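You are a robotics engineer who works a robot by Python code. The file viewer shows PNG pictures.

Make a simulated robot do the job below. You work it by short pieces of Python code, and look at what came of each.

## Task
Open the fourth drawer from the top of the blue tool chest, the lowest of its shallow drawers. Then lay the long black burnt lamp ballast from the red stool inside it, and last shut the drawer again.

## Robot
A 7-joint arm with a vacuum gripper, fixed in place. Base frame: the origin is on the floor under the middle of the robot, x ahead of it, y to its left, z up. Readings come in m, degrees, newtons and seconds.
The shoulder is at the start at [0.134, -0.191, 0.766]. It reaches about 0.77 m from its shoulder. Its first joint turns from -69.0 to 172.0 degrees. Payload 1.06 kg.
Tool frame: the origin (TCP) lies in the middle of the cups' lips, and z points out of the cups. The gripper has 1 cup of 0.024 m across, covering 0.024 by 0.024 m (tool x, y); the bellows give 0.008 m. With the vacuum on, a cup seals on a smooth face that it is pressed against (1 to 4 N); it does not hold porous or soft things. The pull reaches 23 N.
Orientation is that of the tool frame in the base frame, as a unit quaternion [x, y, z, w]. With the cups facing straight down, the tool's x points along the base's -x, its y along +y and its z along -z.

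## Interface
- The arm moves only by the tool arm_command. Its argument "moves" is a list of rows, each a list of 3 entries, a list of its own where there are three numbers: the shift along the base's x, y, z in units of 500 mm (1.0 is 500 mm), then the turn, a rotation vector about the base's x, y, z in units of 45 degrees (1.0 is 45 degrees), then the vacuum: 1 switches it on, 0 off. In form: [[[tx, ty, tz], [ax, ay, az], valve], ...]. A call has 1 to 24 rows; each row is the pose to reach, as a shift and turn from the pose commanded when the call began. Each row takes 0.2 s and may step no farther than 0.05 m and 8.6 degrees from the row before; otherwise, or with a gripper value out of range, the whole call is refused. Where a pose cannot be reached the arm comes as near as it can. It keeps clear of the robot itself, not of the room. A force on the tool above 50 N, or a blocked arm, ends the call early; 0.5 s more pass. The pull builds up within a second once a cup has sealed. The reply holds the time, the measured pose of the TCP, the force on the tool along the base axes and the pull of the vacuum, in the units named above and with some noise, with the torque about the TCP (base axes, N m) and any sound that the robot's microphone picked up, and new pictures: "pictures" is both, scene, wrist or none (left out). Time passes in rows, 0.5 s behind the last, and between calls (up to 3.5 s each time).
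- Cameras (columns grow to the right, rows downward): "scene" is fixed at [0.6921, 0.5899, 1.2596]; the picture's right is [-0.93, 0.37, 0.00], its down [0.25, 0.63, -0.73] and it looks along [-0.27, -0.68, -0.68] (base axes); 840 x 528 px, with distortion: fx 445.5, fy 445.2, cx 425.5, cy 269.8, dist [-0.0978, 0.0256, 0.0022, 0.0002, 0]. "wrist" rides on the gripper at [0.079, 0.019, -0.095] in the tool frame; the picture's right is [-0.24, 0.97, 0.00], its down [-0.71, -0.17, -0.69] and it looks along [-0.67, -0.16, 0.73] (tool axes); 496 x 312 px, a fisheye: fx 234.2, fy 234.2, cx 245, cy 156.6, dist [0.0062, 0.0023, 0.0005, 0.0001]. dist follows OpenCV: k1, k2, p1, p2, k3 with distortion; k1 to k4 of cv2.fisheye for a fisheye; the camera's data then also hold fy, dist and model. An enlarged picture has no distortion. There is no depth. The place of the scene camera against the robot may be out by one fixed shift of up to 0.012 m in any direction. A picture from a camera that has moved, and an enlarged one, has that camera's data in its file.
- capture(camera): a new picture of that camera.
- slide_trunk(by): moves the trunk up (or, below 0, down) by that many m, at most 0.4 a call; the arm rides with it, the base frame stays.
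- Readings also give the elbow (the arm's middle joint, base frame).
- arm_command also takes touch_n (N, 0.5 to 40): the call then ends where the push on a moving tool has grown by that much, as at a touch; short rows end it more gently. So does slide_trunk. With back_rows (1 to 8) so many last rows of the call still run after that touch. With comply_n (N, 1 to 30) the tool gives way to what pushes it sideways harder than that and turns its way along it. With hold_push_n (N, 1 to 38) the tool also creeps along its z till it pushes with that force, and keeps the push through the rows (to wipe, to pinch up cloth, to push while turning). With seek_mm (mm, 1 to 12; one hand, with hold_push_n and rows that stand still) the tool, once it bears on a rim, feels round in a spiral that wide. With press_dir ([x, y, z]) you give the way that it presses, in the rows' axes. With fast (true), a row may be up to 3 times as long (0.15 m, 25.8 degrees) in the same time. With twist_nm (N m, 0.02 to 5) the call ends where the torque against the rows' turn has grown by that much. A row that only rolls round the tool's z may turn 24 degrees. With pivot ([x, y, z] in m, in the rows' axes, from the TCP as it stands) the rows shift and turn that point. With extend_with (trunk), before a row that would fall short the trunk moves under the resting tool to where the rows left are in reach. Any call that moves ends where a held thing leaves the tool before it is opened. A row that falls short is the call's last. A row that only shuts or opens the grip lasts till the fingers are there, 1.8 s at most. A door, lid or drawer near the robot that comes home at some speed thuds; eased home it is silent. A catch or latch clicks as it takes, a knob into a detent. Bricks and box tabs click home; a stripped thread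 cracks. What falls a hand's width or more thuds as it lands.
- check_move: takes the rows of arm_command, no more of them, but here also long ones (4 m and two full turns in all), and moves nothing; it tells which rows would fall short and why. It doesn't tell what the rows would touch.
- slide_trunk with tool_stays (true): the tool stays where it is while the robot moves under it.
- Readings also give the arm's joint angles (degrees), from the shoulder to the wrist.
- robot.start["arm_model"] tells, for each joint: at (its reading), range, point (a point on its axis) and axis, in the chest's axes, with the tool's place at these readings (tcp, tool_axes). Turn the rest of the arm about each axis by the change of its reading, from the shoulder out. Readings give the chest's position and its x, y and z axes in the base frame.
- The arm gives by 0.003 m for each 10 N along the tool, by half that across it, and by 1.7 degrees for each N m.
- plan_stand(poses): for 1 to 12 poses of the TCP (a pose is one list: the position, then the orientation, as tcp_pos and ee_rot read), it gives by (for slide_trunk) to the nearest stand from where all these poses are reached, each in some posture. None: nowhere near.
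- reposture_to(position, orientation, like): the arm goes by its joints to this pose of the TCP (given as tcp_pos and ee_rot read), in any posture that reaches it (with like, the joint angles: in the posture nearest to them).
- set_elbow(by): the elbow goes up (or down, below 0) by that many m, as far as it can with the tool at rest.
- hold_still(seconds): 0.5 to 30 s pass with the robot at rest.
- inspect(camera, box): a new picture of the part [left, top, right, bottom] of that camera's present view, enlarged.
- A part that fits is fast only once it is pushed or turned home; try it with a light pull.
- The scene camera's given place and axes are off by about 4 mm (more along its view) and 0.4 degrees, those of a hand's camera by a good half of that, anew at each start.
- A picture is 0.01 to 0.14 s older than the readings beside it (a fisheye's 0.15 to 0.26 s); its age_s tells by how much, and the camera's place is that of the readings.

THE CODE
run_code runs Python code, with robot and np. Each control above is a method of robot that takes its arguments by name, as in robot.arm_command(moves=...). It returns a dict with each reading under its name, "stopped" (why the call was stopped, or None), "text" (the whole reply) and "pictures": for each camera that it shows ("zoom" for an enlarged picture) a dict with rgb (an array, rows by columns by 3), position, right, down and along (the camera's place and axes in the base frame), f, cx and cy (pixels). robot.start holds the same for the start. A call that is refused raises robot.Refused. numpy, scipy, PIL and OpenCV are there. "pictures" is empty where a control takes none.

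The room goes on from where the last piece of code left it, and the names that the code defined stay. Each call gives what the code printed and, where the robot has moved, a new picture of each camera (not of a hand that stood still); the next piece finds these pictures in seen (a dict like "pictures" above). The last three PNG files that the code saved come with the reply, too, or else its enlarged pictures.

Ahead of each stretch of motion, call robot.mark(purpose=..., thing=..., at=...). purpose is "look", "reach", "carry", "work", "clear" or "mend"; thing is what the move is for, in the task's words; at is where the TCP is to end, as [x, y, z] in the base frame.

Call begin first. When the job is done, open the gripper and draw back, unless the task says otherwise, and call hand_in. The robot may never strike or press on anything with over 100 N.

Request:
begin()

```text
The code runs in /workdir/runs/start0.
t: 0.0
tcp_pos: [0.4606, 0.0022, 0.8685]
ee_rot: [0.001, 1.0, -0.001, 0.0]
wrist_force: [0.4, 0.3, -0.7]
moment: [-0.01, -0.01, -0.02]
pull: 0.1
joint angles: [166.9, 14.1, -79.2, 71.5, -65.3, 115.2, -114.0]
elbow: [0.3921, -0.2378, 0.9217]
trunk travel left (down, up): [-0.069, 0.424]
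chest position: [0.1209, -0.0002, 0.7806]
chest axes: [[0.691, 0.0001, -0.7228], [-0.0002, 1.0, 0.0], [0.7228, 0.0001, 0.691]]
at 0 s; pictures: scene, wrist
```

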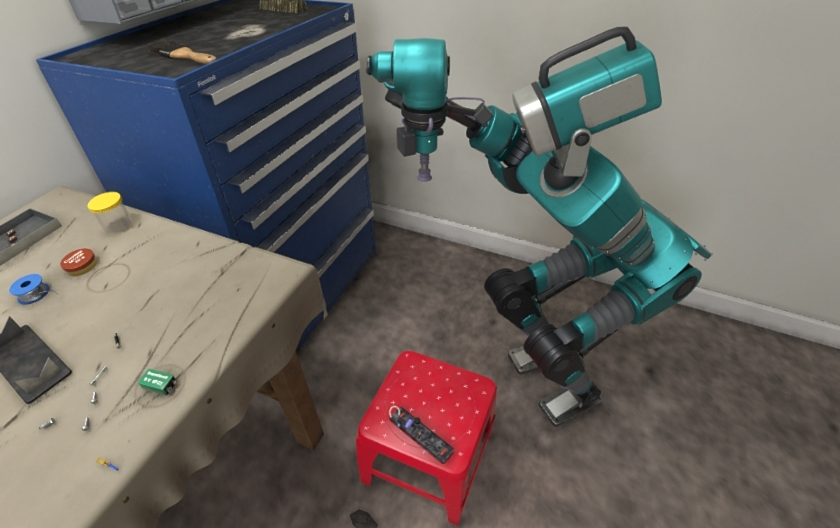

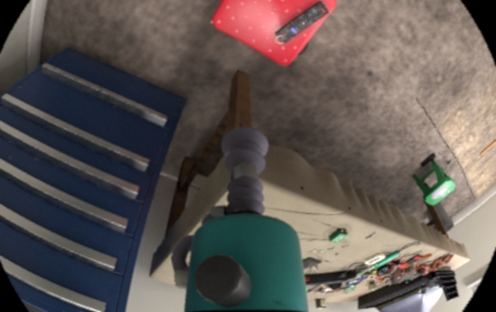

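```python
import json
from PIL import Image
s=robot.start
print({k:(v if k!='pictures' else None) for k,v in s.items()})
for k,p in s['pictures'].items():
    print(k,{a:(b if a!='rgb' else b.shape) for a,b in p.items()})
z1=robot.inspect(camera='scene',box=[170,0,400,180])
z2=robot.inspect(camera='scene',box=[200,120,400,300])
z3=robot.inspect(camera='scene',box=[350,370,490,480])
print(z1['text'])
print({a:(b if a!='rgb' else b.shape) for a,b in z1['pictures']['zoom'].items()})
```

```text
{'stopped': None, 'text': 't: 0.0\ntcp_pos: [0.4606, 0.0022, 0.8685]\nee_rot: [0.001, 1.0, -0.001, 0.0]\nwrist_force: [0.4, 0.3, -0.7]\nmoment: [-0.01, -0.01, -0.02]\npull: 0.1\njoint angles: [166.9, 14.1, -79.2, 71.5, -65.3, 115.2, -114.0]\nelbow: [0.3921, -0.2378, 0.9217]\ntrunk travel left (down, up): [-0.069, 0.424]\nchest position: [0.1209, -0.0002, 0.7806]\nchest axes: [[0.691, 0.0001, -0.7228], [-0.0002, 1.0, 0.0], [0.7228, 0.0001, 0.691]]', 't': 0.0, 'tcp_pos': [0.4606, 0.0022, 0.8685], 'ee_rot': [0.001, 1.0, -0.001, 0.0], 'wrist_force': [0.4, 0.3, -0.7], 'moment': [-0.01, -0.01, -0.02], 'pull': 0.1, 'joint angles': [166.9, 14.1, -79.2, 71.5, -65.3, 115.2, -114.0], 'elbow': [0.3921, -0.2378, 0.9217], 'trunk travel left (down, up)': [-0.069, 0.424], 'chest position': [0.1209, -0.0002, 0.7806], 'chest axes': [[0.691, 0.0001, -0.7228], [-0.0002, 1.0, 0.0], [0.7228, 0.0001, 0.691]], 'pictures': None, 'arm_model': {'at': [166.85, 14.13, -79.19, 71.49, -65.33, 115.16, -114.01], 'range': [[-66.0, 170.0], [-23.0, 147.0], [-147.0, 147.0], [2.0, 144.0], [-164.0, 164.0], [-115.0, 115.0], [-172.0, 172.0]], 'point': [[0.02, -0.1244, 0.0], [0.02, -0.1914, 0.0], [0.04, -0.2135, 0.0854], [0.0828, -0.2377, 0.2927], [0.0854, -0.1794, 0.366], [0.0383, 0.0012, 0.4332], [0.078, 0.0012, 0.3952]],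 'axis': [[0.0, -1.0, 0.0], [0.9738, 0.0, -0.2274], [0.2205, -0.2441, 0.9443], [-0.9669, -0.1818, 0.1788], [-0.0514, 0.8257, 0.5617], [-0.6305, 0.4093, -0.6595], [0.7228, 0.0001, -0.691]], 'slides': [False, False, False, False, False, False, False], 'tcp': [0.1705, 0.0012, 0.3067], 'tool_axes': [[-0.691, 0.0028, -0.7228], [0.0018, 1.0, 0.0021], [0.7228, 0.0001, -0.691]]}}
scene {'position': array([0.6921, 0.5899, 1.2596]), 'right': array([-0.9305,  0.3664,  0.    ]), 'down': array([ 0.2496,  0.6339, -0.7321]), 'along': array([-0.2682, -0.6812, -0.6812]), 'f': 445.5, 'cx': 425.5, 'cy': 269.8, 'fy': 445.2, 'dist': array([-0.0978,  0.0256,  0.0022,  0.0002,  0.    ]), 'model': 'radial', 'age_s': 0.097, 'rgb': (528, 840, 3)}
wrist {'position': array([0.3817, 0.0215, 0.9639]), 'right': array([2.375e-01, 9.714e-01, 2.000e-04]), 'down': array([ 0.7067, -0.1728,  0.6862]), 'along': array([ 0.6666, -0.1628, -0.7275]), 'f': 234.2, 'cx': 245.0, 'cy': 156.6, 'fy': 234.2, 'dist': array([0.0062, 0.0023, 0.0005, 0.0001]), 'model': 'fisheye', 'age_s': 0.177, 'rgb': (312, 496, 3)}
2.64 times; it has an f, cx and cy of its own
{'position': array([0.6921, 0.5899, 1.2596]), 'right': array([-0.9305,  0.3664,  0.    ]), 'down': array([ 0.2496,  0.6339, -0.7321]), 'along': array([-0.2682, -0.6812, -0.6812]), 'f': 1176.0, 'cx': 814.5, 'cy': 764.2, 'age_s': 0.097, 'rgb': (526, 840, 3)}
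at 0 s; pictures: 002_zoom.png, 003_zoom.png, 004_zoom.png
```

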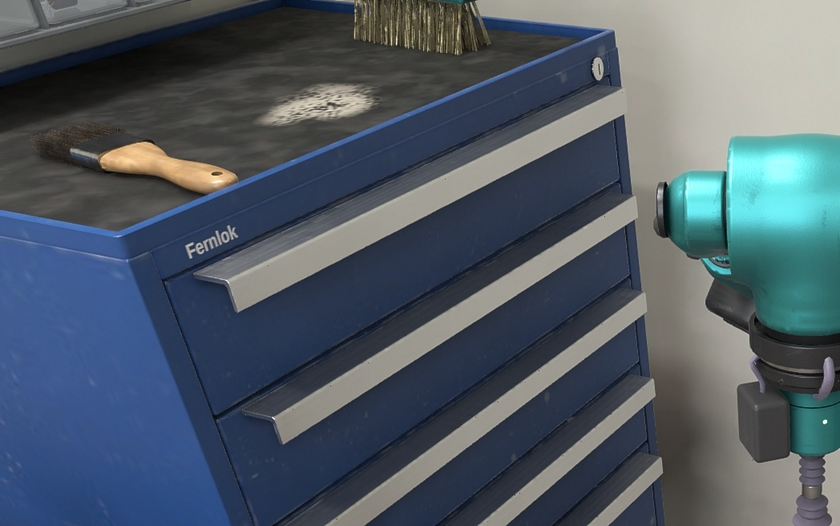

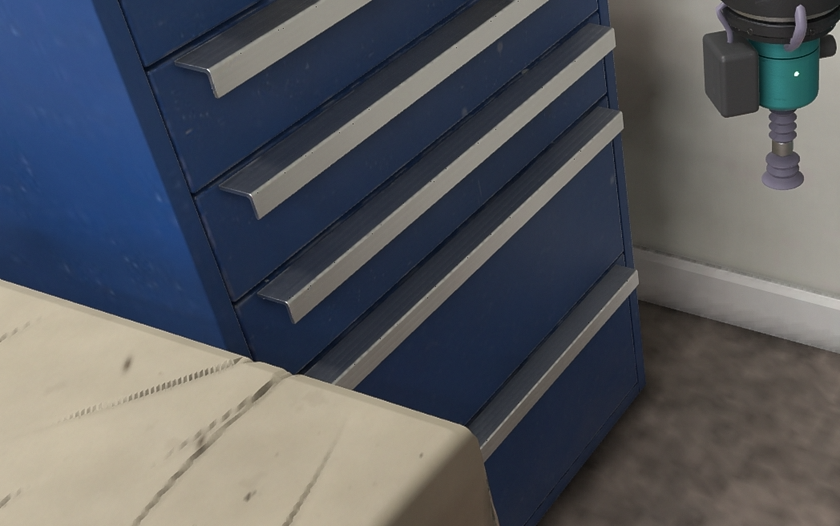

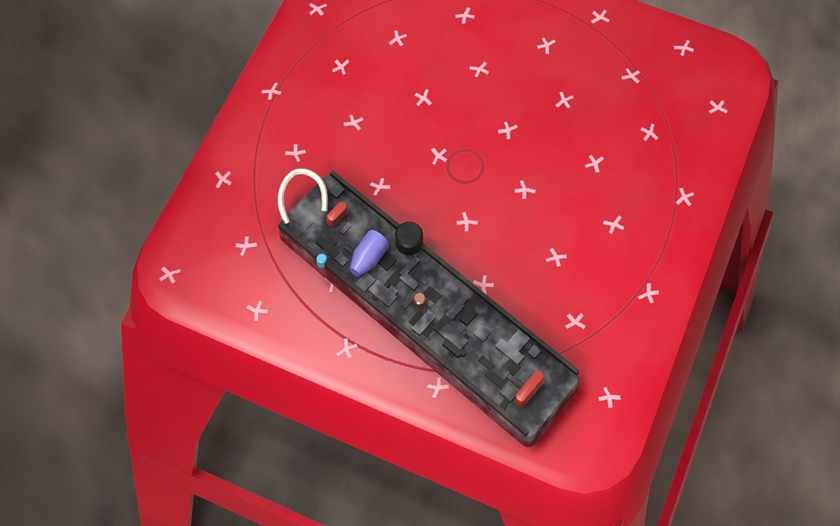

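```python
z4=robot.inspect(camera='scene',box=[380,395,465,470])
w1=robot.inspect(camera='wrist',box=[200,0,350,80])
w2=robot.inspect(camera='wrist',box=[0,40,200,200])
for z in (z2,z3,z4,w1,w2):
    print(z['text'],{a:(b if a!='rgb' else b.shape) for a,b in z['pictures']['zoom'].items()})
```

```text
2.82 times; it has an f, cx and cy of its own {'position': array([0.6921, 0.5899, 1.2596]), 'right': array([-0.9305,  0.3664,  0.    ]), 'down': array([ 0.2496,  0.6339, -0.7321]), 'along': array([-0.2682, -0.6812, -0.6812]), 'f': 1254.2, 'cx': 785.3, 'cy': 439.3, 'age_s': 0.097, 'rgb': (526, 840, 3)}
4.60 times; it has an f, cx and cy of its own {'position': array([0.6921, 0.5899, 1.2596]), 'right': array([-0.9305,  0.3664,  0.    ]), 'down': array([ 0.2496,  0.6339, -0.7321]), 'along': array([-0.2682, -0.6812, -0.6812]), 'f': 2050.9, 'cx': 446.0, 'cy': -463.2, 'age_s': 0.097, 'rgb': (526, 840, 3)}
6.75 times; it has an f, cx and cy of its own {'position': array([0.6921, 0.5899, 1.2596]), 'right': array([-0.9305,  0.3664,  0.    ]), 'down': array([ 0.2496,  0.6339, -0.7321]), 'along': array([-0.2682, -0.6812, -0.6812]), 'f': 3009.1, 'cx': 440.9, 'cy': -851.2, 'age_s': 0.097, 'rgb': (526, 840, 3)}
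2.64 times; it has an f, cx and cy of its own {'position': array([0.3817, 0.0215, 0.9639]), 'right': array([2.375e-01, 9.714e-01, 2.000e-04]), 'down': array([ 0.7067, -0.1728,  0.6862]), 'along': array([ 0.6666, -0.1628, -0.7275]), 'f': 617.2, 'cx': 141.3, 'cy': 617.3, 'age_s': 0.177, 'rgb': (496, 496, 3)}
0.86 times; it has an f, cx and cy of its own {'position': array([0.3817, 0.0215, 0.9639]), 'right': array([2.375e-01, 9.714e-01, 2.000e-04]), 'down': array([ 0.7067, -0.1728,  0.6862]), 'along': array([ 0.6666, -0.1628, -0.7275]), 'f': 202.4, 'cx': 434.0, 'cy': 434.0, 'age_s': 0.177, 'rgb': (496, 496, 3)}
at 0 s; pictures: 005_zoom.png, 006_zoom.png, 007_zoom.png
```

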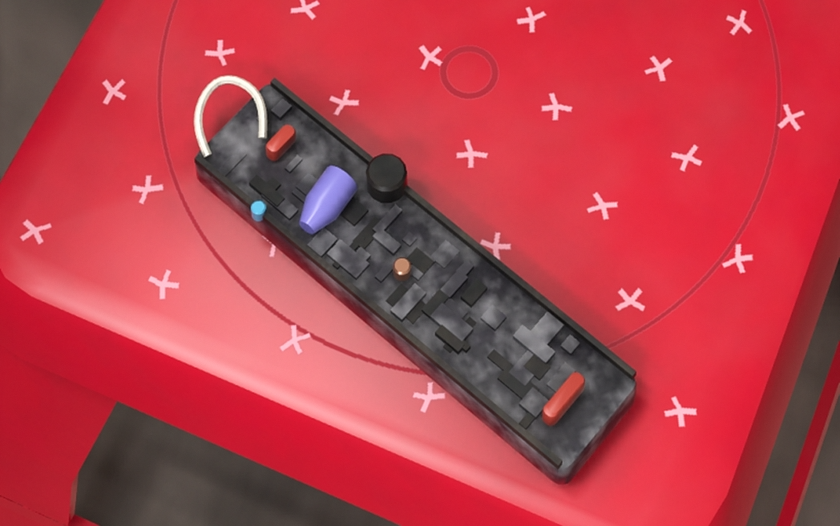

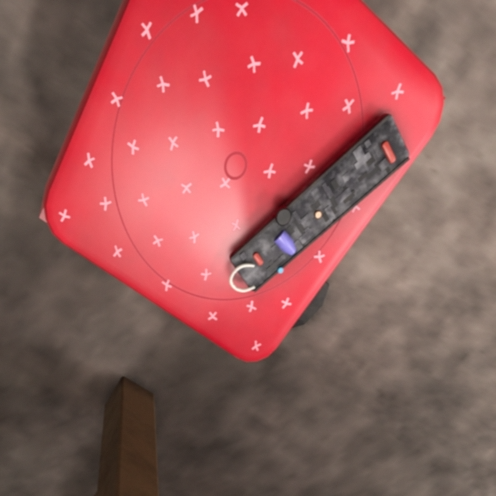

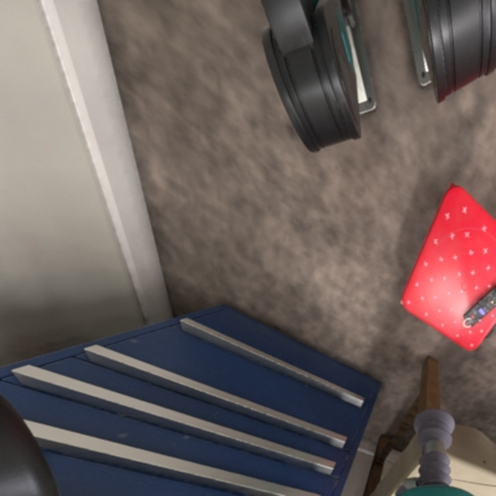

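```python
import cv2
from scipy.spatial.transform import Rotation as R
from scipy.optimize import least_squares
np.set_printoptions(precision=4,suppress=True)
def P(z): 
    return z['pictures']['zoom'] if 'pictures' in z else z
def ray(p,u,v):
    p=P(p)
    K=np.array([[p['f'],0,p['cx']],[0,p.get('fy',p['f']),p['cy']],[0,0,1.]])
    pt=np.array([[[u,v]]],float)
    if p.get('model')=='fisheye':
        n=cv2.fisheye.undistortPoints(pt,K,np.array(p['dist']))[0,0]
    elif p.get('model')=='radial':
        n=cv2.undistortPoints(pt,K,np.array(p['dist']))[0,0]
    else:
        n=np.array([(u-p['cx'])/p['f'],(v-p['cy'])/p['f']])
    d=n[0]*p['right']+n[1]*p['down']+p['along']
    return np.array(p['position']),d/np.linalg.norm(d)
def proj(p,X):
    p=P(p)
    X=np.atleast_2d(np.array(X,float))-p['position']
    c=np.stack([X@p['right'],X@p['down'],X@p['along']],1)
    K=np.array([[p['f'],0,p['cx']],[0,p.get('fy',p['f']),p['cy']],[0,0,1.]])
    if p.get('model')=='fisheye':
        return cv2.fisheye.projectPoints(c[None],np.zeros(3),np.zeros(3),K,np.array(p['dist']))[0][0]
    elif p.get('model')=='radial':
        return cv2.projectPoints(c,np.zeros(3),np.zeros(3),K,np.array(p['dist']))[0][:,0]
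    return np.stack([p['f']*c[:,0]/c[:,2]+p['cx'],p['f']*c[:,1]/c[:,2]+p['cy']],1)
def tri(*obs):
    A=np.zeros((3,3));b=np.zeros(3);rs=[]
    for p,u,v in obs:
        o,d=ray(p,u,v);M=np.eye(3)-np.outer(d,d);A+=M;b+=M@o;rs.append((o,M))
    X=np.linalg.solve(A,b)
    return X,[round(float(np.linalg.norm(M@(X-o))),4) for o,M in rs]
def onplane(p,u,v,n,c):
    o,d=ray(p,u,v);n=np.array(n,float);t=(c-o@n)/(d@n);return o+t*d
def onz(p,u,v,z): return onplane(p,u,v,[0,0,1],z)
print('stool centre',tri((z4,468,72),(w1,235,165)))
print('copper',tri((z4,402,266),(w1,318,215)))
print('blue',tri((z4,258,208),(w1,281,271)))
print('black',tri((z4,386,172),(w1,284,216)))
print('red1',tri((z4,564,396),(w1,389,152)))
print('red2',tri((z4,280,140),(w1,259,259)))
print('cross',tri((z4,680,411),(w1,398,92)))
print('cross',tri((z4,35,231),(w1,256,346)))
w3=robot.inspect(camera='wrist',box=[100,80,200,200])
w4=robot.inspect(camera='wrist',box=[70,180,170,312])
w5=robot.inspect(camera='wrist',box=[0,40,90,140])
```

```text
stool centre (array([0.481 , 0.0809, 0.3053]), [0.0005, 0.0005])
copper (array([0.5313, 0.1463, 0.3215]), [0.0002, 0.0002])
blue (array([0.5685, 0.1103, 0.3222]), [0.0, 0.0])
black (array([0.5246, 0.1159, 0.3257]), [0.0005, 0.0005])
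red1 (array([0.4994, 0.2058, 0.3226]), [0.0004, 0.0004])
red2 (array([0.5536, 0.0911, 0.3239]), [0.0004, 0.0004])
cross (array([0.4634, 0.2168, 0.3054]), [0.0006, 0.0006])
cross (array([0.6384, 0.0815, 0.304 ]), [0.0002, 0.0002])
at 0 s; pictures: 008_zoom.png, 009_zoom.png, 010_zoom.png
```

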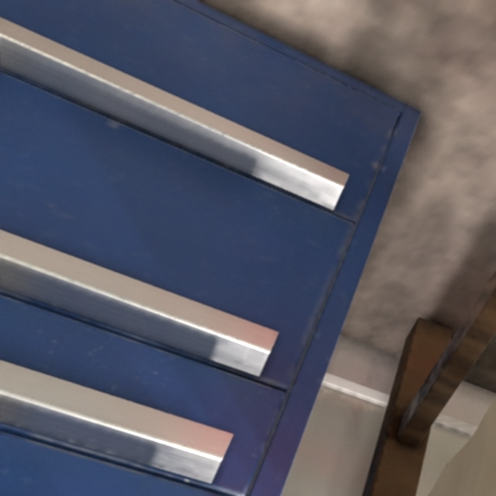

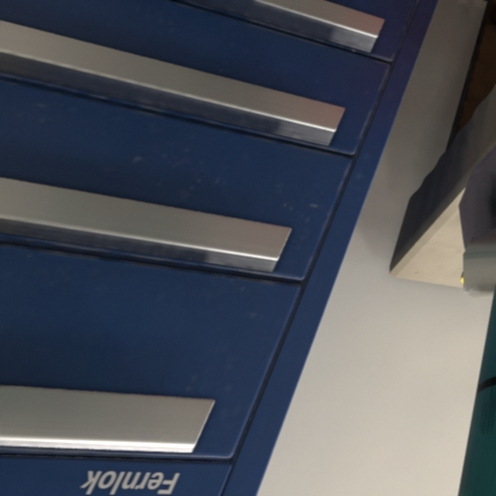

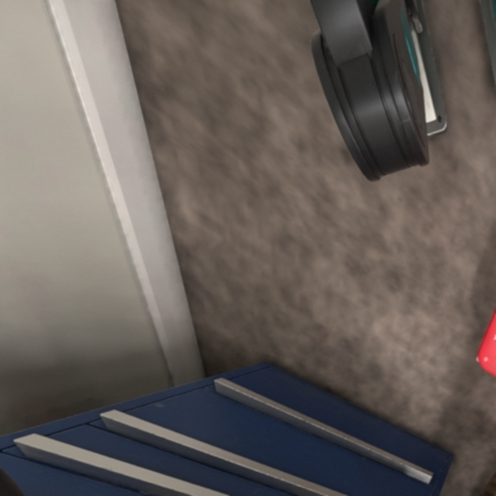

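```python
pts={
'h1nb':((z1,238,312),(w4,215,400)),
'h1nt':((z1,229,279),(w4,194,447)),
'h2nb':((z2,217,98),(w4,292,227)),
'h2nt':((z2,210,68),(w4,279,257)),
'h3nb':((z2,258,219),(w4,345,107)),
'h3nt':((z2,251,193),(w4,335,131)),
'h4nb':((z2,294,323),(w3,233,433)),
'h4nt':((z2,288,299),(w3,224,457)),
'h4nroot':((z2,258,291),(w3,212,483)),
'h4fb':((z2,616,47),(w5,35,433)),
'h4ft':((z2,614,28),(w5,14,440)),
'h5fb':((z2,623,127),(w5,115,410)),
'h5ft':((z2,621,110),(w5,101,414)),
'h6fb':((z2,638,284),(w5,222,378)),
'gap34n':((z2,234,303),(w4,391,62)),
'gap23n':((z2,193,194),(w4,355,156)),
'gap12n':((z2,146,69),(w4,304,282)),
}
T={}
for k,v in pts.items():
    T[k],e=tri(*v);print(k,T[k],e)
print(onz(w3,420,113,0),onz(w5,268,363,0),onz(z2,645,390,0))
```

```text
h1nb [ 0.7728 -0.3748  0.9091] [0.0013, 0.0013]
h1nt [ 0.7715 -0.3739  0.9329] [0.0019, 0.0019]
h2nb [ 0.7733 -0.3761  0.8007] [0.0021, 0.0021]
h2nt [ 0.7712 -0.3741  0.8244] [0.0031, 0.0031]
h3nb [ 0.7728 -0.3763  0.6928] [0.0024, 0.0024]
h3nt [ 0.7714 -0.374   0.7183] [0.0023, 0.0023]
h4nb [ 0.7715 -0.375   0.5868] [0.0025, 0.0025]
h4nt [ 0.7694 -0.3719  0.6124] [0.0042, 0.0042]
h4nroot [ 0.793  -0.3956  0.6127] [0.0026, 0.0026]
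h4fb [ 0.3609 -0.8041  0.5778] [0.0029, 0.0029]
h4ft [ 0.3616 -0.8026  0.6024] [0.0028, 0.0028]
h5fb [ 0.3634 -0.7932  0.4766] [0.004, 0.004]
h5ft [ 0.3629 -0.7969  0.4971] [0.0048, 0.0048]
h6fb [ 0.3651 -0.7843  0.2452] [0.0032, 0.0032]
gap34n [ 0.8131 -0.3823  0.6144] [0.0027, 0.0027]
gap23n [ 0.8135 -0.3802  0.7227] [0.0029, 0.0029]
gap12n [ 0.8142 -0.3807  0.8294] [0.0022, 0.0022]
[ 0.8381 -0.3731 -0.    ] [ 0.3595 -0.8513  0.    ] [ 0.3563 -0.8525  0.    ]
at 0 s; pictures: none, as the robot has not moved
```

```python
z5=robot.inspect(camera='scene',box=[350,25,540,195])
z6=robot.inspect(camera='scene',box=[200,220,400,460])
z7=robot.inspect(camera='scene',box=[390,120,460,190])
print(proj(z7,s['tcp_pos']),proj(z5,s['tcp_pos']))
```

```text
[[424.2467 468.6732]] [[360.5385 488.1822]]
at 0 s; pictures: 011_zoom.png, 012_zoom.png, 013_zoom.png
```

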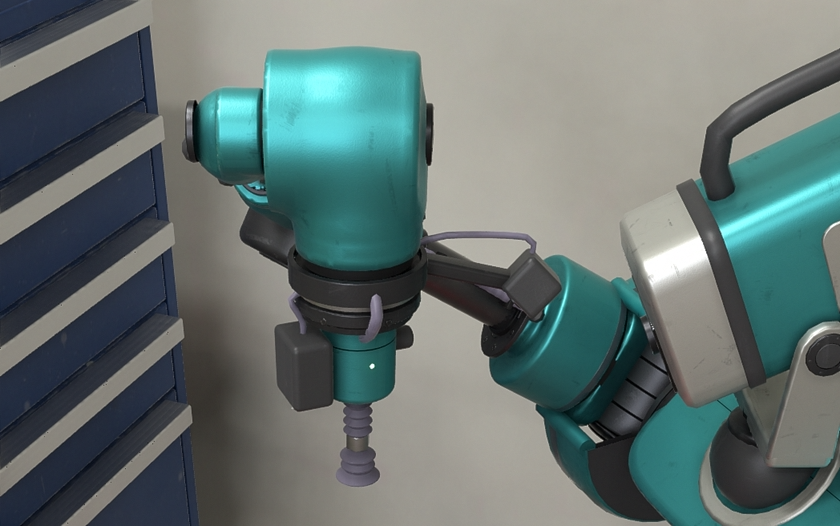

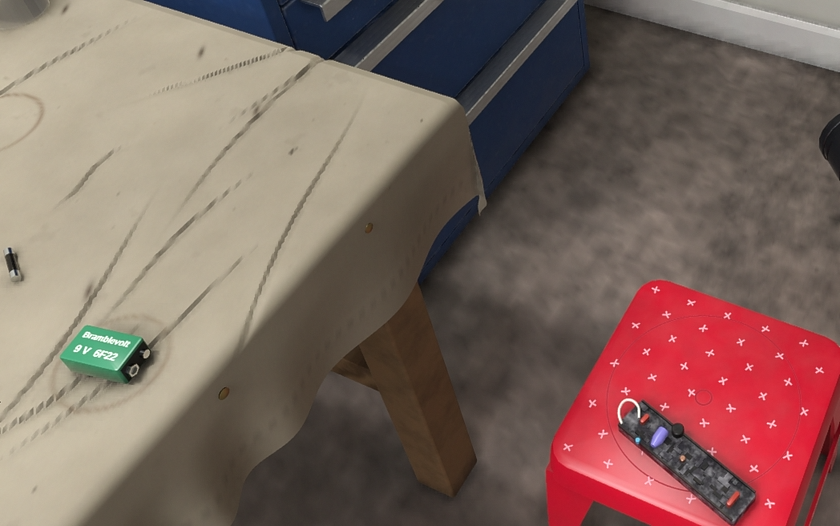

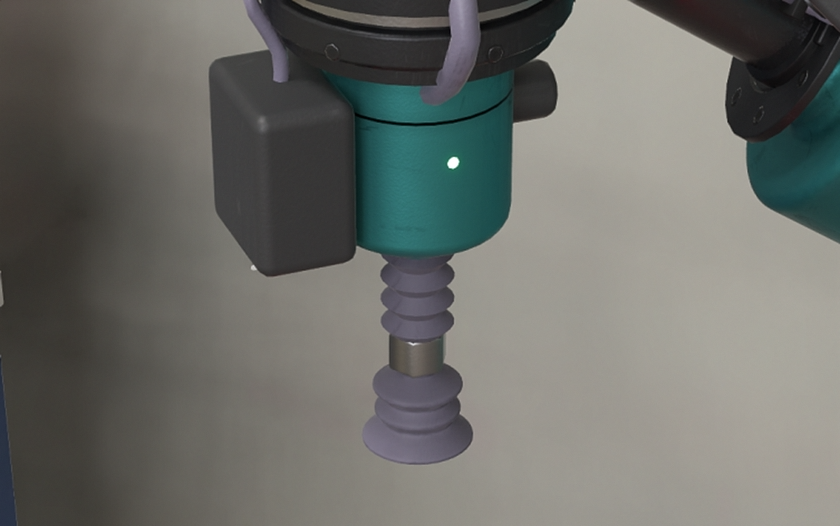

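```python
from PIL import ImageDraw
def zoom_at(cam,X,half,base=None):
    b=base if base is not None else robot.capture(camera=cam)['pictures'][cam]
    u,v=proj(b,X)[0]
    H,W=b['rgb'].shape[:2]
    box=[max(0,u-half),max(0,v-half),min(W,u+half),min(H,v+half)]
    return robot.inspect(camera=cam,box=[int(round(x)) for x in box])
def crop(p,u,v,h=40,sc=5,marks=[]):
    p=P(p);u=int(round(u));v=int(round(v))
    im=Image.fromarray(p['rgb']).crop((u-h,v-h,u+h,v+h)).resize((2*h*sc,2*h*sc),Image.BICUBIC)
    d=ImageDraw.Draw(im)
    for x in range((u-h)//10*10+10,u+h,10):
        X=(x-(u-h)+.5)*sc; d.line([(X,0),(X,6)],fill='yellow'); d.text((X-8,7),str(x),fill='yellow')
    for y in range((v-h)//10*10+10,v+h,10):
        Y=(y-(v-h)+.5)*sc; d.line([(0,Y),(6,Y)],fill='yellow'); d.text((8,Y-5),str(y),fill='yellow')
    for (a,b) in marks:
        X=(a-(u-h)+.5)*sc;Y=(b-(v-h)+.5)*sc;d.ellipse([X-3,Y-3,X+3,Y+3],outline='lime')
    return im
def sheet(ims,name,cols=3):
    w,h=ims[0].size;rows=(len(ims)+cols-1)//cols
    S=Image.new('RGB',(w*cols,h*rows))
    for i,im in enumerate(ims):S.paste(im,((i%cols)*w,(i//cols)*h))
    S.save(name)
ims=[]
for k in ['h1nb','h2nb','h4nb','h4fb','h5fb','gap34n']:
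    for p,u,v in pts[k]: ims.append(crop(p,u,v,25,6,[(u,v)]))
sheet(ims,'a.png',4)
w6=robot.inspect(camera='wrist',box=[205,115,285,195])
Image.fromarray(P(w6)['rgb']).save('b.png')
print(proj(w6,s['tcp_pos']))
w7=robot.inspect(camera='wrist',box=[150,60,380,260])
Image.fromarray(P(w7)['rgb']).save('c.png')
```

```text
[[247.4781 185.5641]]
at 0 s; pictures: a.png, b.png, c.png
```

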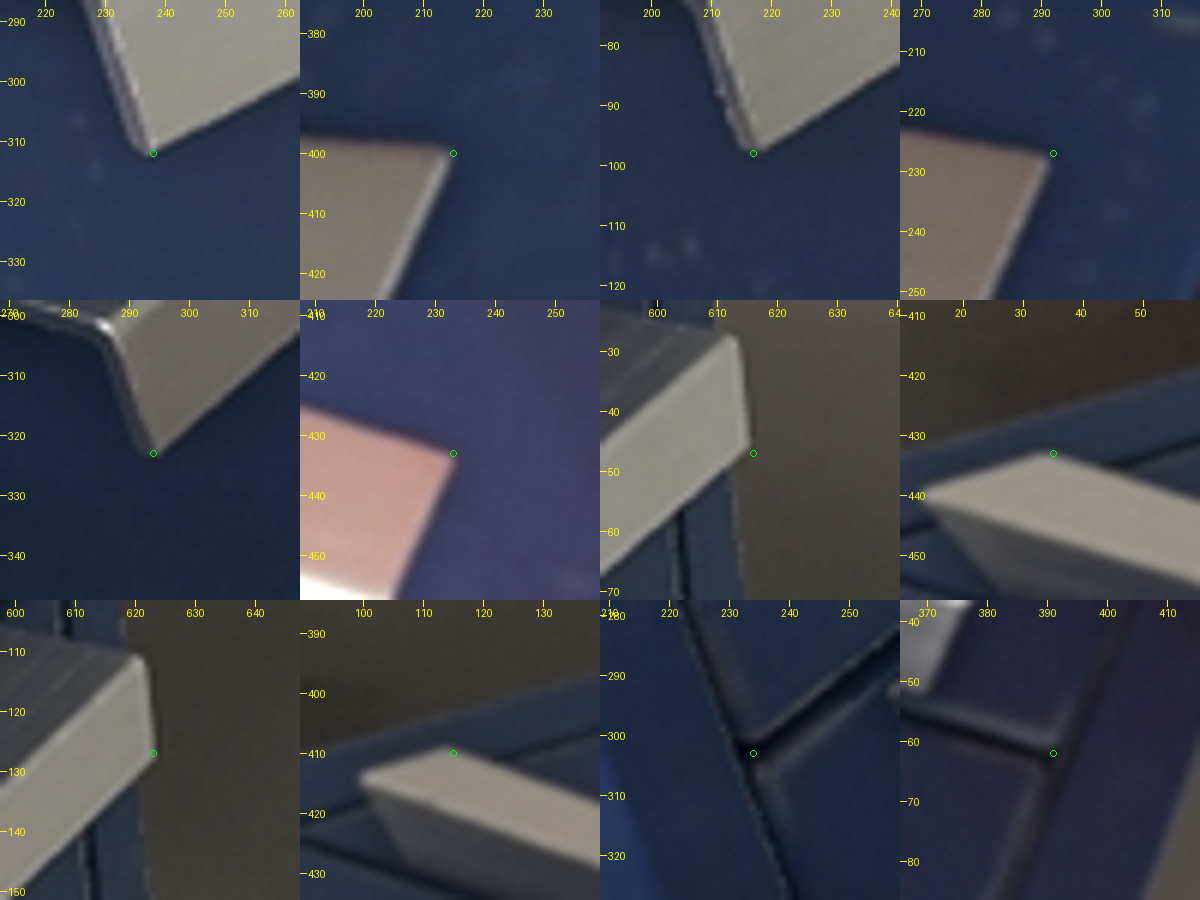

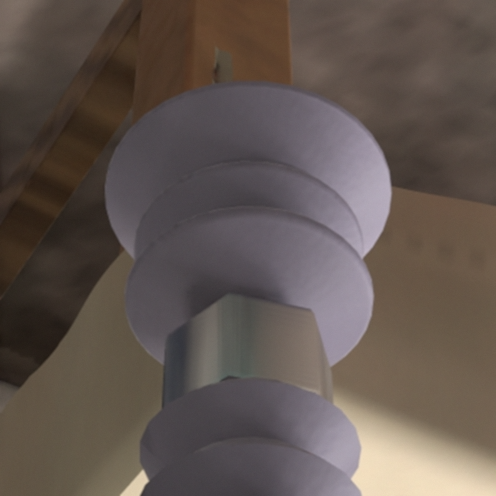

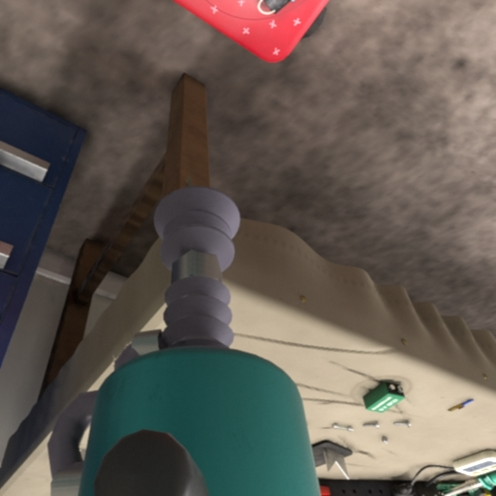

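```python
def corr(p,dp,dr,local=False):
    p=dict(P(p))
    A=np.stack([p['right'],p['down'],p['along']],1)
    U,_,Vt=np.linalg.svd(A);A=U@Vt
    if local:
        p['position']=p['position']+A@dp; A=A@R.from_rotvec(dr).as_matrix()
    else:
        p['position']=p['position']+dp; A=R.from_rotvec(dr).as_matrix()@A
    p['right'],p['down'],p['along']=A.T
    return p
def is_scene(p): return np.allclose(P(p)['position'],[0.6921,0.5899,1.2596],atol=1e-3)
free={'sc':((z4,468,72),(w1,235,165)),'cop':((z4,402,266),(w1,318,215)),'blu':((z4,258,208),(w1,281,271)),
 'c1':((z4,680,411),(w1,398,92)),'c2':((z4,35,231),(w1,256,346)),'tack1':((z6,369,228),(w7,302,298)),'tack2':((z6,224,393),(w7,404,340)),
 'h5fb':((z2,623,127),(w5,114,409)),'h6fb':((z2,638,284),(w5,222,378)),'g34':pts['gap34n'],'g23':pts['gap23n'],'g12':pts['gap12n'],
 'leg':((z6,452,498),(w1,124,376)),'cf':((z2,645,390),(w5,268,363))}
names=list(free)
def model(q):
    x,y,z,th,L,dz=q
    e=np.array([-np.cos(th),-np.sin(th),0]);o=np.array([x,y,z])
    return {'h4nb':o,'h3nb':o+[0,0,dz],'h2nb':o+[0,0,2*dz],'h1nb':o+[0,0,3*dz],'h4fb':o+L*e,'h1fb':o+L*e+[0,0,3*dz],'h2fb':o+L*e+[0,0,2*dz],'h3fb':o+L*e+[0,0,dz]}
mobs={'h1nb':((z1,238.5,311.5),(w4,214.5,399.3)),'h2nb':((z2,218,97.7),(w4,291.5,227.3)),'h3nb':pts['h3nb'],'h4nb':((z2,294,323),(w3,233.3,433.3)),'h4fb':((z2,615.3,46.7),(w5,33,432.5)),
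 'h1fb':((z1,626,114),),'h2fb':((z1,637,218),),'h3fb':((z1,646,313),)}
def res(v):
    r=[]
    def C(p): return corr(p,v[0:3],v[3:6]) if is_scene(p) else corr(p,v[6:9],v[9:12],True)
    r+=list(v[0:3]/0.007)+list(v[3:6]/np.radians(.3))+list(v[6:9]/0.002)+list(v[9:12]/np.radians(.2))
    M=model(v[12:18])
    for k,ob in mobs.items():
        for p,a,b in ob: r+=list((proj(C(p),M[k])[0]-[a,b])/1.0)
    X=v[18:].reshape(-1,3)
    for i,k in enumerate(names):
        for p,a,b in free[k]: r+=list((proj(C(p),X[i])[0]-[a,b])/(1.5 if k not in('cf','leg') else 4))
    r+=list((proj(C(z7),s['tcp_pos'])[0]-[417.5,435])/3)
    r+=[X[names.index('leg')][2]/0.003]
    return np.array(r)
v0=np.r_[np.zeros(12),0.772,-0.375,0.587,np.radians(46),0.59,0.107,np.concatenate([tri(*free[k])[0] for k in names])]
sol=least_squares(res,v0,loss='soft_l1');v=sol.x
print(v[:3],np.degrees(v[3:6]),v[6:9],np.degrees(v[9:12]));print(v[12:18],np.degrees(v[15]))
for k,X in zip(names,v[18:].reshape(-1,3)):print(k,X)
print(np.round(sol.fun,1))
CV=v[:12].copy()
def C(p): return corr(p,CV[0:3],CV[3:6]) if is_scene(p) else corr(p,CV[6:9],CV[9:12],True)
```

```text
[ 0.0013 -0.0024 -0.0107] [-0.1033 -0.0427 -0.3893] [0.0009 0.0005 0.0011] [ 0.0261  0.1688 -0.0683]
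[ 0.7662 -0.3639  0.5909  0.7871  0.5694  0.1055] 45.09503988184511
sc [0.4819 0.0828 0.3044]
cop [0.532  0.1481 0.3216]
blu [0.5688 0.1124 0.3228]
c1 [0.4647 0.2183 0.3049]
c2 [0.6379 0.0839 0.306 ]
tack1 [0.7537 0.0478 0.6775]
tack2 [0.8637 0.1592 0.6778]
h5fb [ 0.3662 -0.7563  0.4934]
h6fb [ 0.3671 -0.7573  0.2616]
g34 [ 0.8067 -0.3711  0.6185]
g23 [ 0.8069 -0.3687  0.7249]
g12 [ 0.8071 -0.3689  0.8295]
leg [ 0.7793 -0.0741 -0.001 ]
cf [ 0.3598 -0.8129  0.0296]
[ 0.2 -0.3 -1.5 -0.3 -0.1 -1.3  0.4  0.2  0.6  0.1  0.8 -0.3 -0.5 -0.4
  0.3 -0.8  0.  -0.3 -0.1  0.   0.8 -0.5  0.1  0.5  0.1  0.5 -0.  -0.1
 -0.6  0.7 -0.   0.   0.5 -0.3 -0.1  0.3  0.2 -0.9  0.1  0.  -0.1  0.3
 -0.1 -0.   0.1 -0.2 -0.1 -0.   0.1 -0.3  0.   0.  -0.   0.1 -0.1 -0.
  0.1 -0.3 -0.2 -0.2  0.2 -0.3  0.2  0.2 -0.2  0.4  0.1  0.4 -0.3  0.6
 -0.1 -0.1  0.1 -0.2  0.1  0.3 -0.2  0.4  0.1  0.6 -0.3  0.6  0.   0.2
 -0.1  0.2  0.9 -1.5  4.   3.  -0.2 -0.1  0.2 -0.5 -0.2  0.3 -0.3]
at 0 s; pictures: none, as the robot has not moved
```

```python
th=v[15]; E=np.array([-np.cos(th),-np.sin(th),0]); N=np.array([-np.sin(th),np.cos(th),0]); Z=np.array([0,0,1.])
Hc=v[12:15]+E*v[16]/2
F0=Hc-N*0.032; F0[2]=0
def ch(a,b,z): return F0+a*E+b*N+z*Z
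def toch(X): X=np.array(X)-F0; return np.array([X@E,X@N,X[2]])
print(F0,toch([0.8069,-0.3687,0.7249]))
cs=[onz(C(z4),a,b,0.319) for a,b in [(196,160),(274,82),(636,375),(562,470)]]
print(np.array(cs),np.mean(cs,0),np.linalg.norm(cs[0]-cs[3]),np.linalg.norm(cs[0]-cs[1]),np.degrees(np.arctan2(*(cs[3]-cs[0])[[1,0]])),np.degrees(np.arctan2(*(cs[2]-cs[1])[[1,0]])))
print('bench corner',onz(C(z6),460,100,0.70))
am=s['arm_model']
def fk(q,rd=None,full=False):
    rd=rd or s
    Rm=np.eye(3);t=np.zeros(3);pp=[];ax=[]
    for i in range(7):
        a=np.array(am['axis'][i]);a/=np.linalg.norm(a);p=np.array(am['point'][i])
        pp.append(Rm@p+t);ax.append(Rm@a)
        Ri=R.from_rotvec(a*np.radians(q[i]-am['at'][i])).as_matrix()
        t=Rm@(p-Ri@p)+t;Rm=Rm@Ri
    A=np.array(rd['chest axes']).T;c=np.array(rd['chest position'])
    pos=A@(Rm@np.array(am['tcp'])+t)+c;Rt=A@Rm@np.array(am['tool_axes']).T
    if full:return pos,Rt,np.array(pp)@A.T+c,np.array(ax)@A.T
    return pos,Rt
print(fk(s['joint angles'],full=True))
Q0=R.from_quat([0,1,0,0])
def down(yaw): return R.from_euler('z',yaw,degrees=True)*Q0
Qd=R.from_rotvec(np.cross(-Z,-N)*np.pi/2)*Q0
print(Qd.as_matrix())
def pose(p,q): return [float(x) for x in list(p)+list(q.as_quat())]
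B=np.mean(cs,0)
for nm,ps in {'drawer':[pose(ch(0,0,.55),Qd),pose(ch(0,.22,.55),Qd)],'ball':[pose(B,down(0))],'place':[pose(ch(0,.13,.54),down(-70)),pose(ch(0,.13,.70),down(-70))]}.items():
    print(nm,robot.plan_stand(poses=ps)['text'])
```

```text
[ 0.5878 -0.5881  0.    ] [-0.3101 -0.0002  0.7249]
[[0.5817 0.0867 0.319 ]
 [0.548  0.0694 0.319 ]
 [0.4761 0.2082 0.319 ]
 [0.5098 0.2269 0.319 ]] [0.5289 0.1478 0.319 ] 0.1575855207944323 0.03792862994570113 117.17635831861593 117.37802552472499
bench corner [ 0.6583 -0.0478  0.7   ]
(array([0.4601, 0.0011, 0.8695]), array([[-0.9999,  0.002 ,  0.0001],
       [ 0.0021,  1.    , -0.0008],
       [-0.0001, -0.0008, -0.9999]]), array([[ 0.1347, -0.1246,  0.7661],
       [ 0.1348, -0.1916,  0.7661],
       [ 0.2103, -0.2136,  0.8108],
       [ 0.3896, -0.2377,  0.9232],
       [ 0.4443, -0.1793,  0.972 ],
       [ 0.4601,  0.0013,  1.0525],
       [ 0.4601,  0.0012,  0.9975]]), array([[ 0.0002, -1.    ,  0.    ],
       [ 0.5093,  0.0001, -0.8606],
       [ 0.8347, -0.2435,  0.494 ],
       [-0.5395, -0.1817,  0.8221],
       [ 0.3695,  0.8262,  0.4252],
       [-0.9127,  0.4085, -0.0005],
       [ 0.0001, -0.0008, -1.    ]]))
[[-0.4983  0.5     0.7083]
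 [-0.5     0.5017 -0.7059]
 [-0.7083 -0.7059 -0.    ]]
drawer by: 0.0
ball by: None
place by: 0.0
at 0 s; pictures: scene, wrist
```

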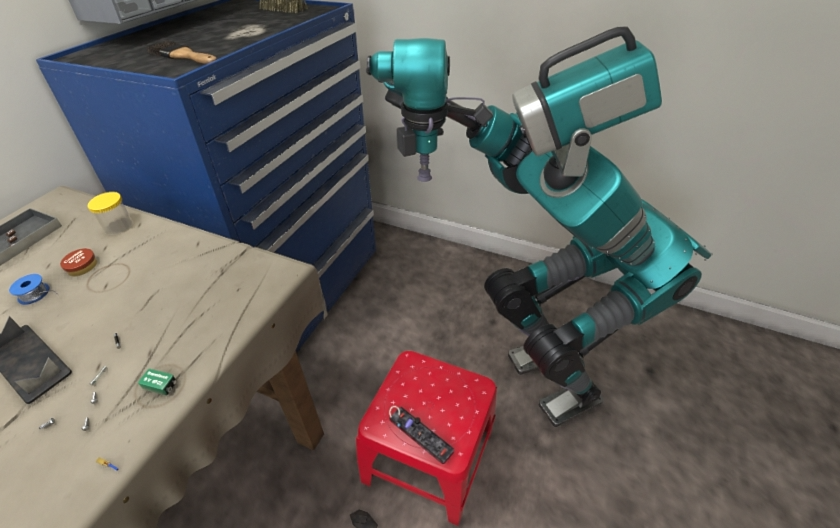

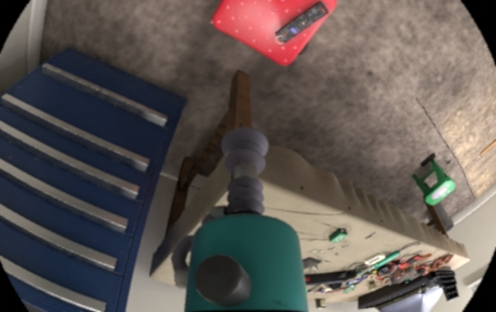

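```python
U=np.array([np.cos(np.radians(117.3)),np.sin(np.radians(117.3)),0])
for off in (-0.03,0,0.025):
    for yaw in (-90,-45,0,45,90,180):
        print(off,yaw,robot.plan_stand(poses=[pose(B+off*U,down(yaw))])['text'])
def row(p,q,rd,valve=0):
    p0=np.array(rd['tcp_pos']);q0=R.from_quat(rd['ee_rot'])
    return [list(map(float,(np.array(p)-p0)/0.5)),list(map(float,np.degrees((q*q0.inv()).as_rotvec())/45)),valve]
print(robot.check_move(moves=[row(B+[0,0,h],down(0),s) for h in (0.3,0.2,0.1,0.05,0.02,0)])['text'])
```

```text
-0.03 -90 by: None
-0.03 -45 by: None
-0.03 0 by: None
-0.03 45 by: None
-0.03 90 by: None
-0.03 180 by: None
0 -90 by: None
0 -45 by: None
0 0 by: None
0 45 by: None
0 90 by: None
0 180 by: None
0.025 -90 by: None
0.025 -45 by: None
0.025 0 by: None
0.025 45 by: None
0.025 90 by: None
0.025 180 by: None
would fall short: row 6 (row 6: joint 2 at its end (1 is at the shoulder); short by 0.007 m and 0.0 degrees; another posture of the arm reaches the last pose; with extend_with the robot looks for a place from which the rows are in reach)
at 0 s; pictures: scene, wrist
```

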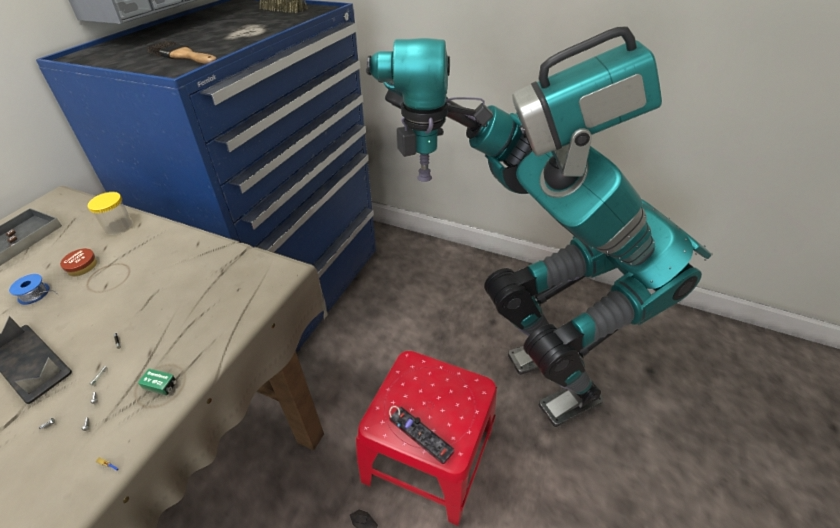

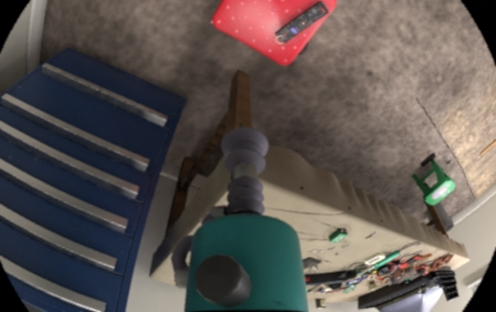

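```python
lim=np.array(am['range'])
def ik(p,q,q0,rd=None,w=0.002):
    Rt=q.as_matrix()
    def f(x):
        a,b=fk(x,rd)
        return np.r_[(a-p)*1000,R.from_matrix(b@Rt.T).as_rotvec()*300,(x-q0)*w]
    so=least_squares(f,np.clip(q0,lim[:,0]+.01,lim[:,1]-.01),bounds=(lim[:,0],lim[:,1]))
    return np.round(so.x,1),round(float(np.linalg.norm(so.fun[:6])),2)
def chest(dx,dz,bow):
    A=R.from_euler('y',bow,degrees=True).as_matrix()@np.array(s['chest axes']).T
    return {'chest position':np.array(s['chest position'])+[dx,0,dz],'chest axes':A.T}
q0=np.array(s['joint angles'])
for c in [(0,0,0),(0,-.069,0),(0.02,-.069,8),(-0.02,-.069,0)]:
    print(c,ik(B,down(0),q0,chest(*c)),ik(B+0.025*U-[0,0,.006],down(0),q0,chest(*c)))
for h in (0.01,0.02,0.04,0.06,0.1,0.15):
    print(h,robot.plan_stand(poses=[pose(B+[0,0,h],down(0))])['text'])
for d in (0.01,0.02,0.04,0.06):
    print(d,robot.plan_stand(poses=[pose(B-[d,d,0],down(0))])['text'])
print(robot.check_move(moves=[row(B+0.025*U+[0,0,h],down(0),s) for h in (0.3,0.2,0.1,0.06,0.04,0.02,0)])['text'])
```

```text
(0, 0, 0) (array([  98.6,  -23. ,  -52.7,   18.7, -149.2,   71.1, -140.4]), 3.43) (array([  97.8,  -23. ,  -61.1,   21.5, -143.1,   70.3, -136. ]), 13.53)
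(0, -0.069, 0) (array([ 117.6,  -16.3, -105.4,   34.5,  -92.3,   69.7, -126.3]), 0.0) (array([ 115.9,  -21.2, -106.2,   28.8,  -92.1,   69.4, -126.8]), 0.0)
(0.02, -0.069, 8) (array([ 125.9,  -13.8, -104.5,   42.3,  -95.1,   70.3, -120.7]), 0.0) (array([ 124.5,  -18.5, -105.5,   37.4,  -94.8,   69.8, -120.7]), 0.0)
(-0.02, -0.069, 0) (array([ 116.5,  -20.1, -104.9,   23.5,  -90.5,   70. , -133.9]), 0.0) (array([ 107.4,  -23. ,  -69.5,   22.6, -129.3,   76.7, -134.7]), 3.34)
0.01 by: None
0.02 by: None
0.04 by: None
0.06 by: 0.0
0.1 by: 0.0
0.15 by: 0.0
0.01 by: None
0.02 by: 0.0
0.04 by: 0.0
0.06 by: 0.0
would fall short: row 7 (row 7: joint 2 at its end (1 is at the shoulder); short by 0.021 m and 0.0 degrees; another posture of the arm reaches the last pose; with extend_with the robot looks for a place from which the rows are in reach)
at 0 s; pictures: scene, wrist
```

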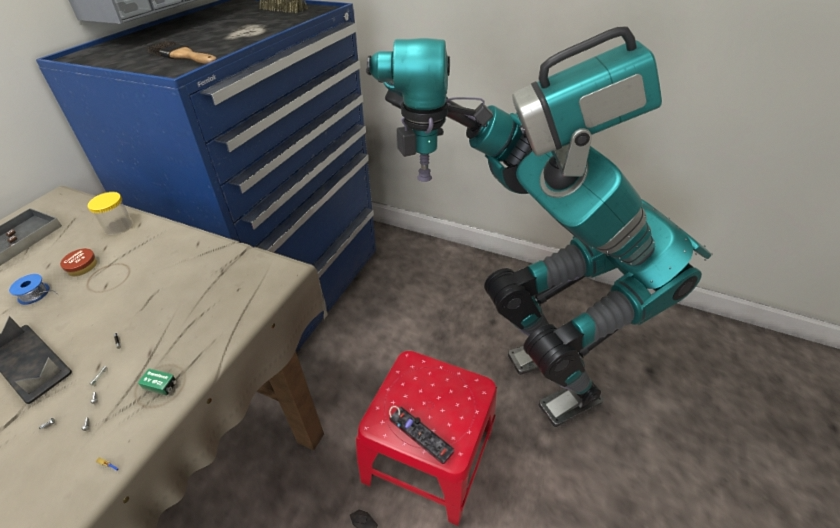

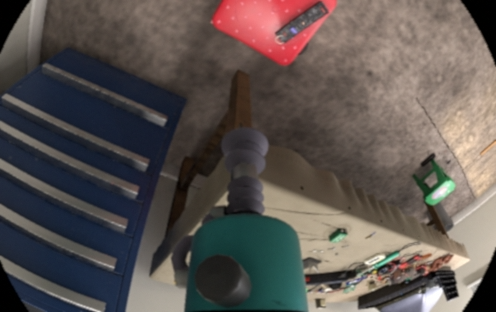

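```python
from scipy.spatial.transform import Slerp
from scipy.interpolate import CubicSpline
print('wall',onz(C(s['pictures']['scene']),380,224,0),onz(C(s['pictures']['scene']),835,352,0))
def bez(Ps,t):
    Ps=[np.array(p,float) for p in Ps]
    while len(Ps)>1: Ps=[(1-t)*a+t*b for a,b in zip(Ps[:-1],Ps[1:])]
    return Ps[0]
def ease(n,k=0.25):
    t=(np.arange(n)+.5)/n
    w=np.minimum(1,np.minimum(t,1-t)/k);w=np.sin(w*np.pi/2)
    return np.cumsum(w)/w.sum()
def path(Ps,qa,qb,n,r0=0,r1=1,k=0.25):
    tt=np.linspace(0,1,400);pp=np.array([bez(Ps,t) for t in tt]);L=np.r_[0,np.cumsum(np.linalg.norm(np.diff(pp,axis=0),axis=1))]
    rv=(qb*qa.inv()).as_rotvec();out=[]
    for u in ease(n,k):
        t=np.interp(u*L[-1],L,tt);f=np.clip((u-r0)/(r1-r0),0,1)
        out.append((bez(Ps,t),R.from_rotvec(rv*f)*qa))
    return out
def steps(pl,p0,q0):
    ps=[(np.array(p0),q0)]+pl
    return max(np.linalg.norm(a[0]-b[0]) for a,b in zip(ps,ps[1:])),max(np.degrees((a[1]*b[1].inv()).magnitude()) for a,b in zip(ps,ps[1:]))
def sim(pl,q,rd=None,every=4):
    for i,(p,r) in enumerate(pl):
        q,e=ik(p,r,np.array(q),rd,w=0.02)
        if i%every==every-1 or i==len(pl)-1: print(i,toch(p),q,e,'elbow',fk(q,rd,True)[2][3])
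    return q
p0=np.array(s['tcp_pos'])
for roll in (0,45,-45):
    Q1=Qd*R.from_euler('z',roll,degrees=True)
    pl=path([p0,ch(-0.12,0.36,0.70),ch(0,0.22,0.553),ch(0,0.05,0.553)],Q0,Q1,20,0,0.85)
    print(roll,Q1.as_matrix()[:,0],steps(pl,p0,Q0))
    pl2=[(ch(0,b,0.553),Q1) for b in (0,0.1,0.2,0.26)]
    q=sim(pl,q0);q=sim(pl2,q,every=1)
    print(robot.check_move(moves=[row(p,r,s) for p,r in pl+pl2])['text'])
```

```text
wall [ 0.2728 -1.0321  0.    ] [-1.0327  0.3037  0.    ]
0 [-0.4983 -0.5    -0.7083] (np.float64(0.0410663145777992), np.float64(6.459213365471488))
3 [-0.2676  0.4623  0.818 ] [ 166.2   27.2  -82.1   94.7  -74.1  114.3 -110.8] 0.0 elbow [ 0.3765 -0.3041  0.9098]
7 [-0.1648  0.3748  0.7253] [ 164.5   49.6  -91.9  128.5  -99.1  114.5 -109.7] 0.0 elbow [ 0.3267 -0.4026  0.8681]
11 [-0.0746  0.2713  0.6356] [ 170.    71.4 -128.2  144.  -148.7  106.5 -113.6] 5.08 elbow [ 0.2425 -0.4702  0.8167]
15 [-0.0113  0.1384  0.5664] [ 158.2   53.5 -147.   113.7 -164.   101.7  -91.6] 87.98 elbow [ 0.3219 -0.4247  0.8155]
19 [-0.     0.05   0.553] [ 155.4   54.5 -147.    89.5 -164.    77.3  -96.5] 91.45 elbow [ 0.3202 -0.428   0.8049]
0 [0.    0.    0.553] [ 151.3   52.  -147.    74.2 -164.    64.2  -96.4] 81.58 elbow [ 0.3323 -0.4195  0.7942]
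1 [-0.     0.1    0.553] [ 156.1   54.2 -147.   102.6 -164.    91.3  -93.2] 95.94 elbow [ 0.3209 -0.427   0.8076]
2 [0.    0.2   0.553] [ 152.8   50.5 -147.   124.2 -164.   115.   -83.5] 84.92 elbow [ 0.3371 -0.4143  0.801 ]
3 [0.    0.26  0.553] [ 155.6   53.5 -147.   133.  -164.   115.   -85.2] 87.21 elbow [ 0.3239 -0.4247  0.8069]
would fall short: row 12, 13, 14, 15, 16, 17, 18, 19, 20, 21, 22, 23, 24 (row 12: joint 1, 4 at its end (1 is at the shoulder); short by 0.031 m and 5.0 degrees; another posture of the arm reaches the last pose; with extend_with the robot looks for a place from which the rows are in reach)
45 [ 0.0012  0.0012 -1.    ] (np.float64(0.0410663145777992), np.float64(7.063584600451067))
3 [-0.2676  0.4623  0.818 ] [ 166.2   29.7  -80.9   97.8  -74.9  110.6 -104.3] 0.0 elbow [ 0.3717 -0.3164  0.9077]
7 [-0.1648  0.3748  0.7253] [ 163.8   55.7  -88.3  133.6 -101.9  108.2  -92.9] 0.0 elbow [ 0.3061 -0.4245  0.8564]
11 [-0.0746  0.2713  0.6356] [ 170.    78.5 -126.8  144.  -153.1   97.5  -86.8] 20.77 elbow [ 0.2131 -0.4825  0.7977]
15 [-0.0113  0.1384  0.5664] [ 158.2   53.5 -147.   113.7 -164.   101.7  -46.6] 87.99 elbow [ 0.3219 -0.4247  0.8155]
19 [-0.     0.05   0.553] [ 155.4   54.5 -147.    89.5 -164.    77.3  -51.5] 91.46 elbow [ 0.3202 -0.428   0.8049]
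0 [0.    0.    0.553] [ 151.3   52.  -147.    74.2 -164.    64.2  -51.4] 81.59 elbow [ 0.3323 -0.4195  0.7942]
1 [-0.     0.1    0.553] [ 156.1   54.3 -147.   102.6 -164.    91.3  -48.2] 95.96 elbow [ 0.3205 -0.4273  0.8075]
2 [0.    0.2   0.553] [ 152.8   50.5 -147.   124.2 -164.   115.   -38.5] 84.93 elbow [ 0.3371 -0.4143  0.801 ]
3 [0.    0.26  0.553] [ 155.6   53.5 -147.   133.  -164.   115.   -40.3] 87.23 elbow [ 0.3239 -0.4247  0.8069]
would fall short: row 10, 11, 12, 13, 14, 15, 16, 17, 18, 19, 20, 21, 22, 23, 24 (row 10: joint 1, 4 at its end (1 is at the shoulder); short by 0.01 m and 2.0 degrees; another posture of the arm reaches the last pose; with extend_with the robot looks for a place from which the rows are in reach)
-45 [-0.7059 -0.7083 -0.0017] (np.float64(0.0410663145777992), np.float64(7.0635846004510645))
3 [-0.2676  0.4623  0.818 ] [ 168.8   25.4  -87.3   91.6  -70.5  115.  -118.5] 0.0 elbow [ 0.3741 -0.295   0.9203]
7 [-0.1648  0.3748  0.7253] [ 170.    43.7 -102.   122.8  -93.9  115.  -126.7] 2.42 elbow [ 0.3356 -0.3796  0.893 ]
11 [-0.0746  0.2713  0.6356] [ 170.    63.2 -130.7  140.7 -142.8  112.4 -139.9] 0.0 elbow [ 0.2745 -0.4509  0.8368]
15 [-0.0113  0.1384  0.5664] [ 158.2   53.5 -147.   113.7 -164.   101.7 -136.6] 87.98 elbow [ 0.3219 -0.4247  0.8155]
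19 [-0.     0.05   0.553] [ 155.3   54.5 -147.    89.5 -164.    77.3 -141.5] 91.45 elbow [ 0.3203 -0.428   0.8046]
0 [0.    0.    0.553] [ 151.3   51.9 -147.    74.2 -164.    64.2 -141.4] 81.59 elbow [ 0.3327 -0.4192  0.7943]
1 [-0.     0.1    0.553] [ 156.1   54.2 -147.   102.6 -164.    91.3 -138.2] 95.95 elbow [ 0.3209 -0.427   0.8076]
2 [0.    0.2   0.553] [ 152.8   50.5 -147.   124.2 -164.   115.  -128.5] 84.92 elbow [ 0.3371 -0.4143  0.801 ]
3 [0.    0.26  0.553] [ 155.6   53.5 -147.   133.  -164.   115.  -130.2] 87.22 elbow [ 0.3239 -0.4247  0.8069]
would fall short: row 8, 14, 15, 16, 17, 18, 19, 20, 21, 22, 23, 24 (row 8: joint 1, 6 at its end (1 is at the shoulder); short by 0.02 m and 4.0 degrees; another posture of the arm reaches the last pose; with extend_with the robot looks for a place from which the rows are in reach)
at 0 s; pictures: scene, wrist
```

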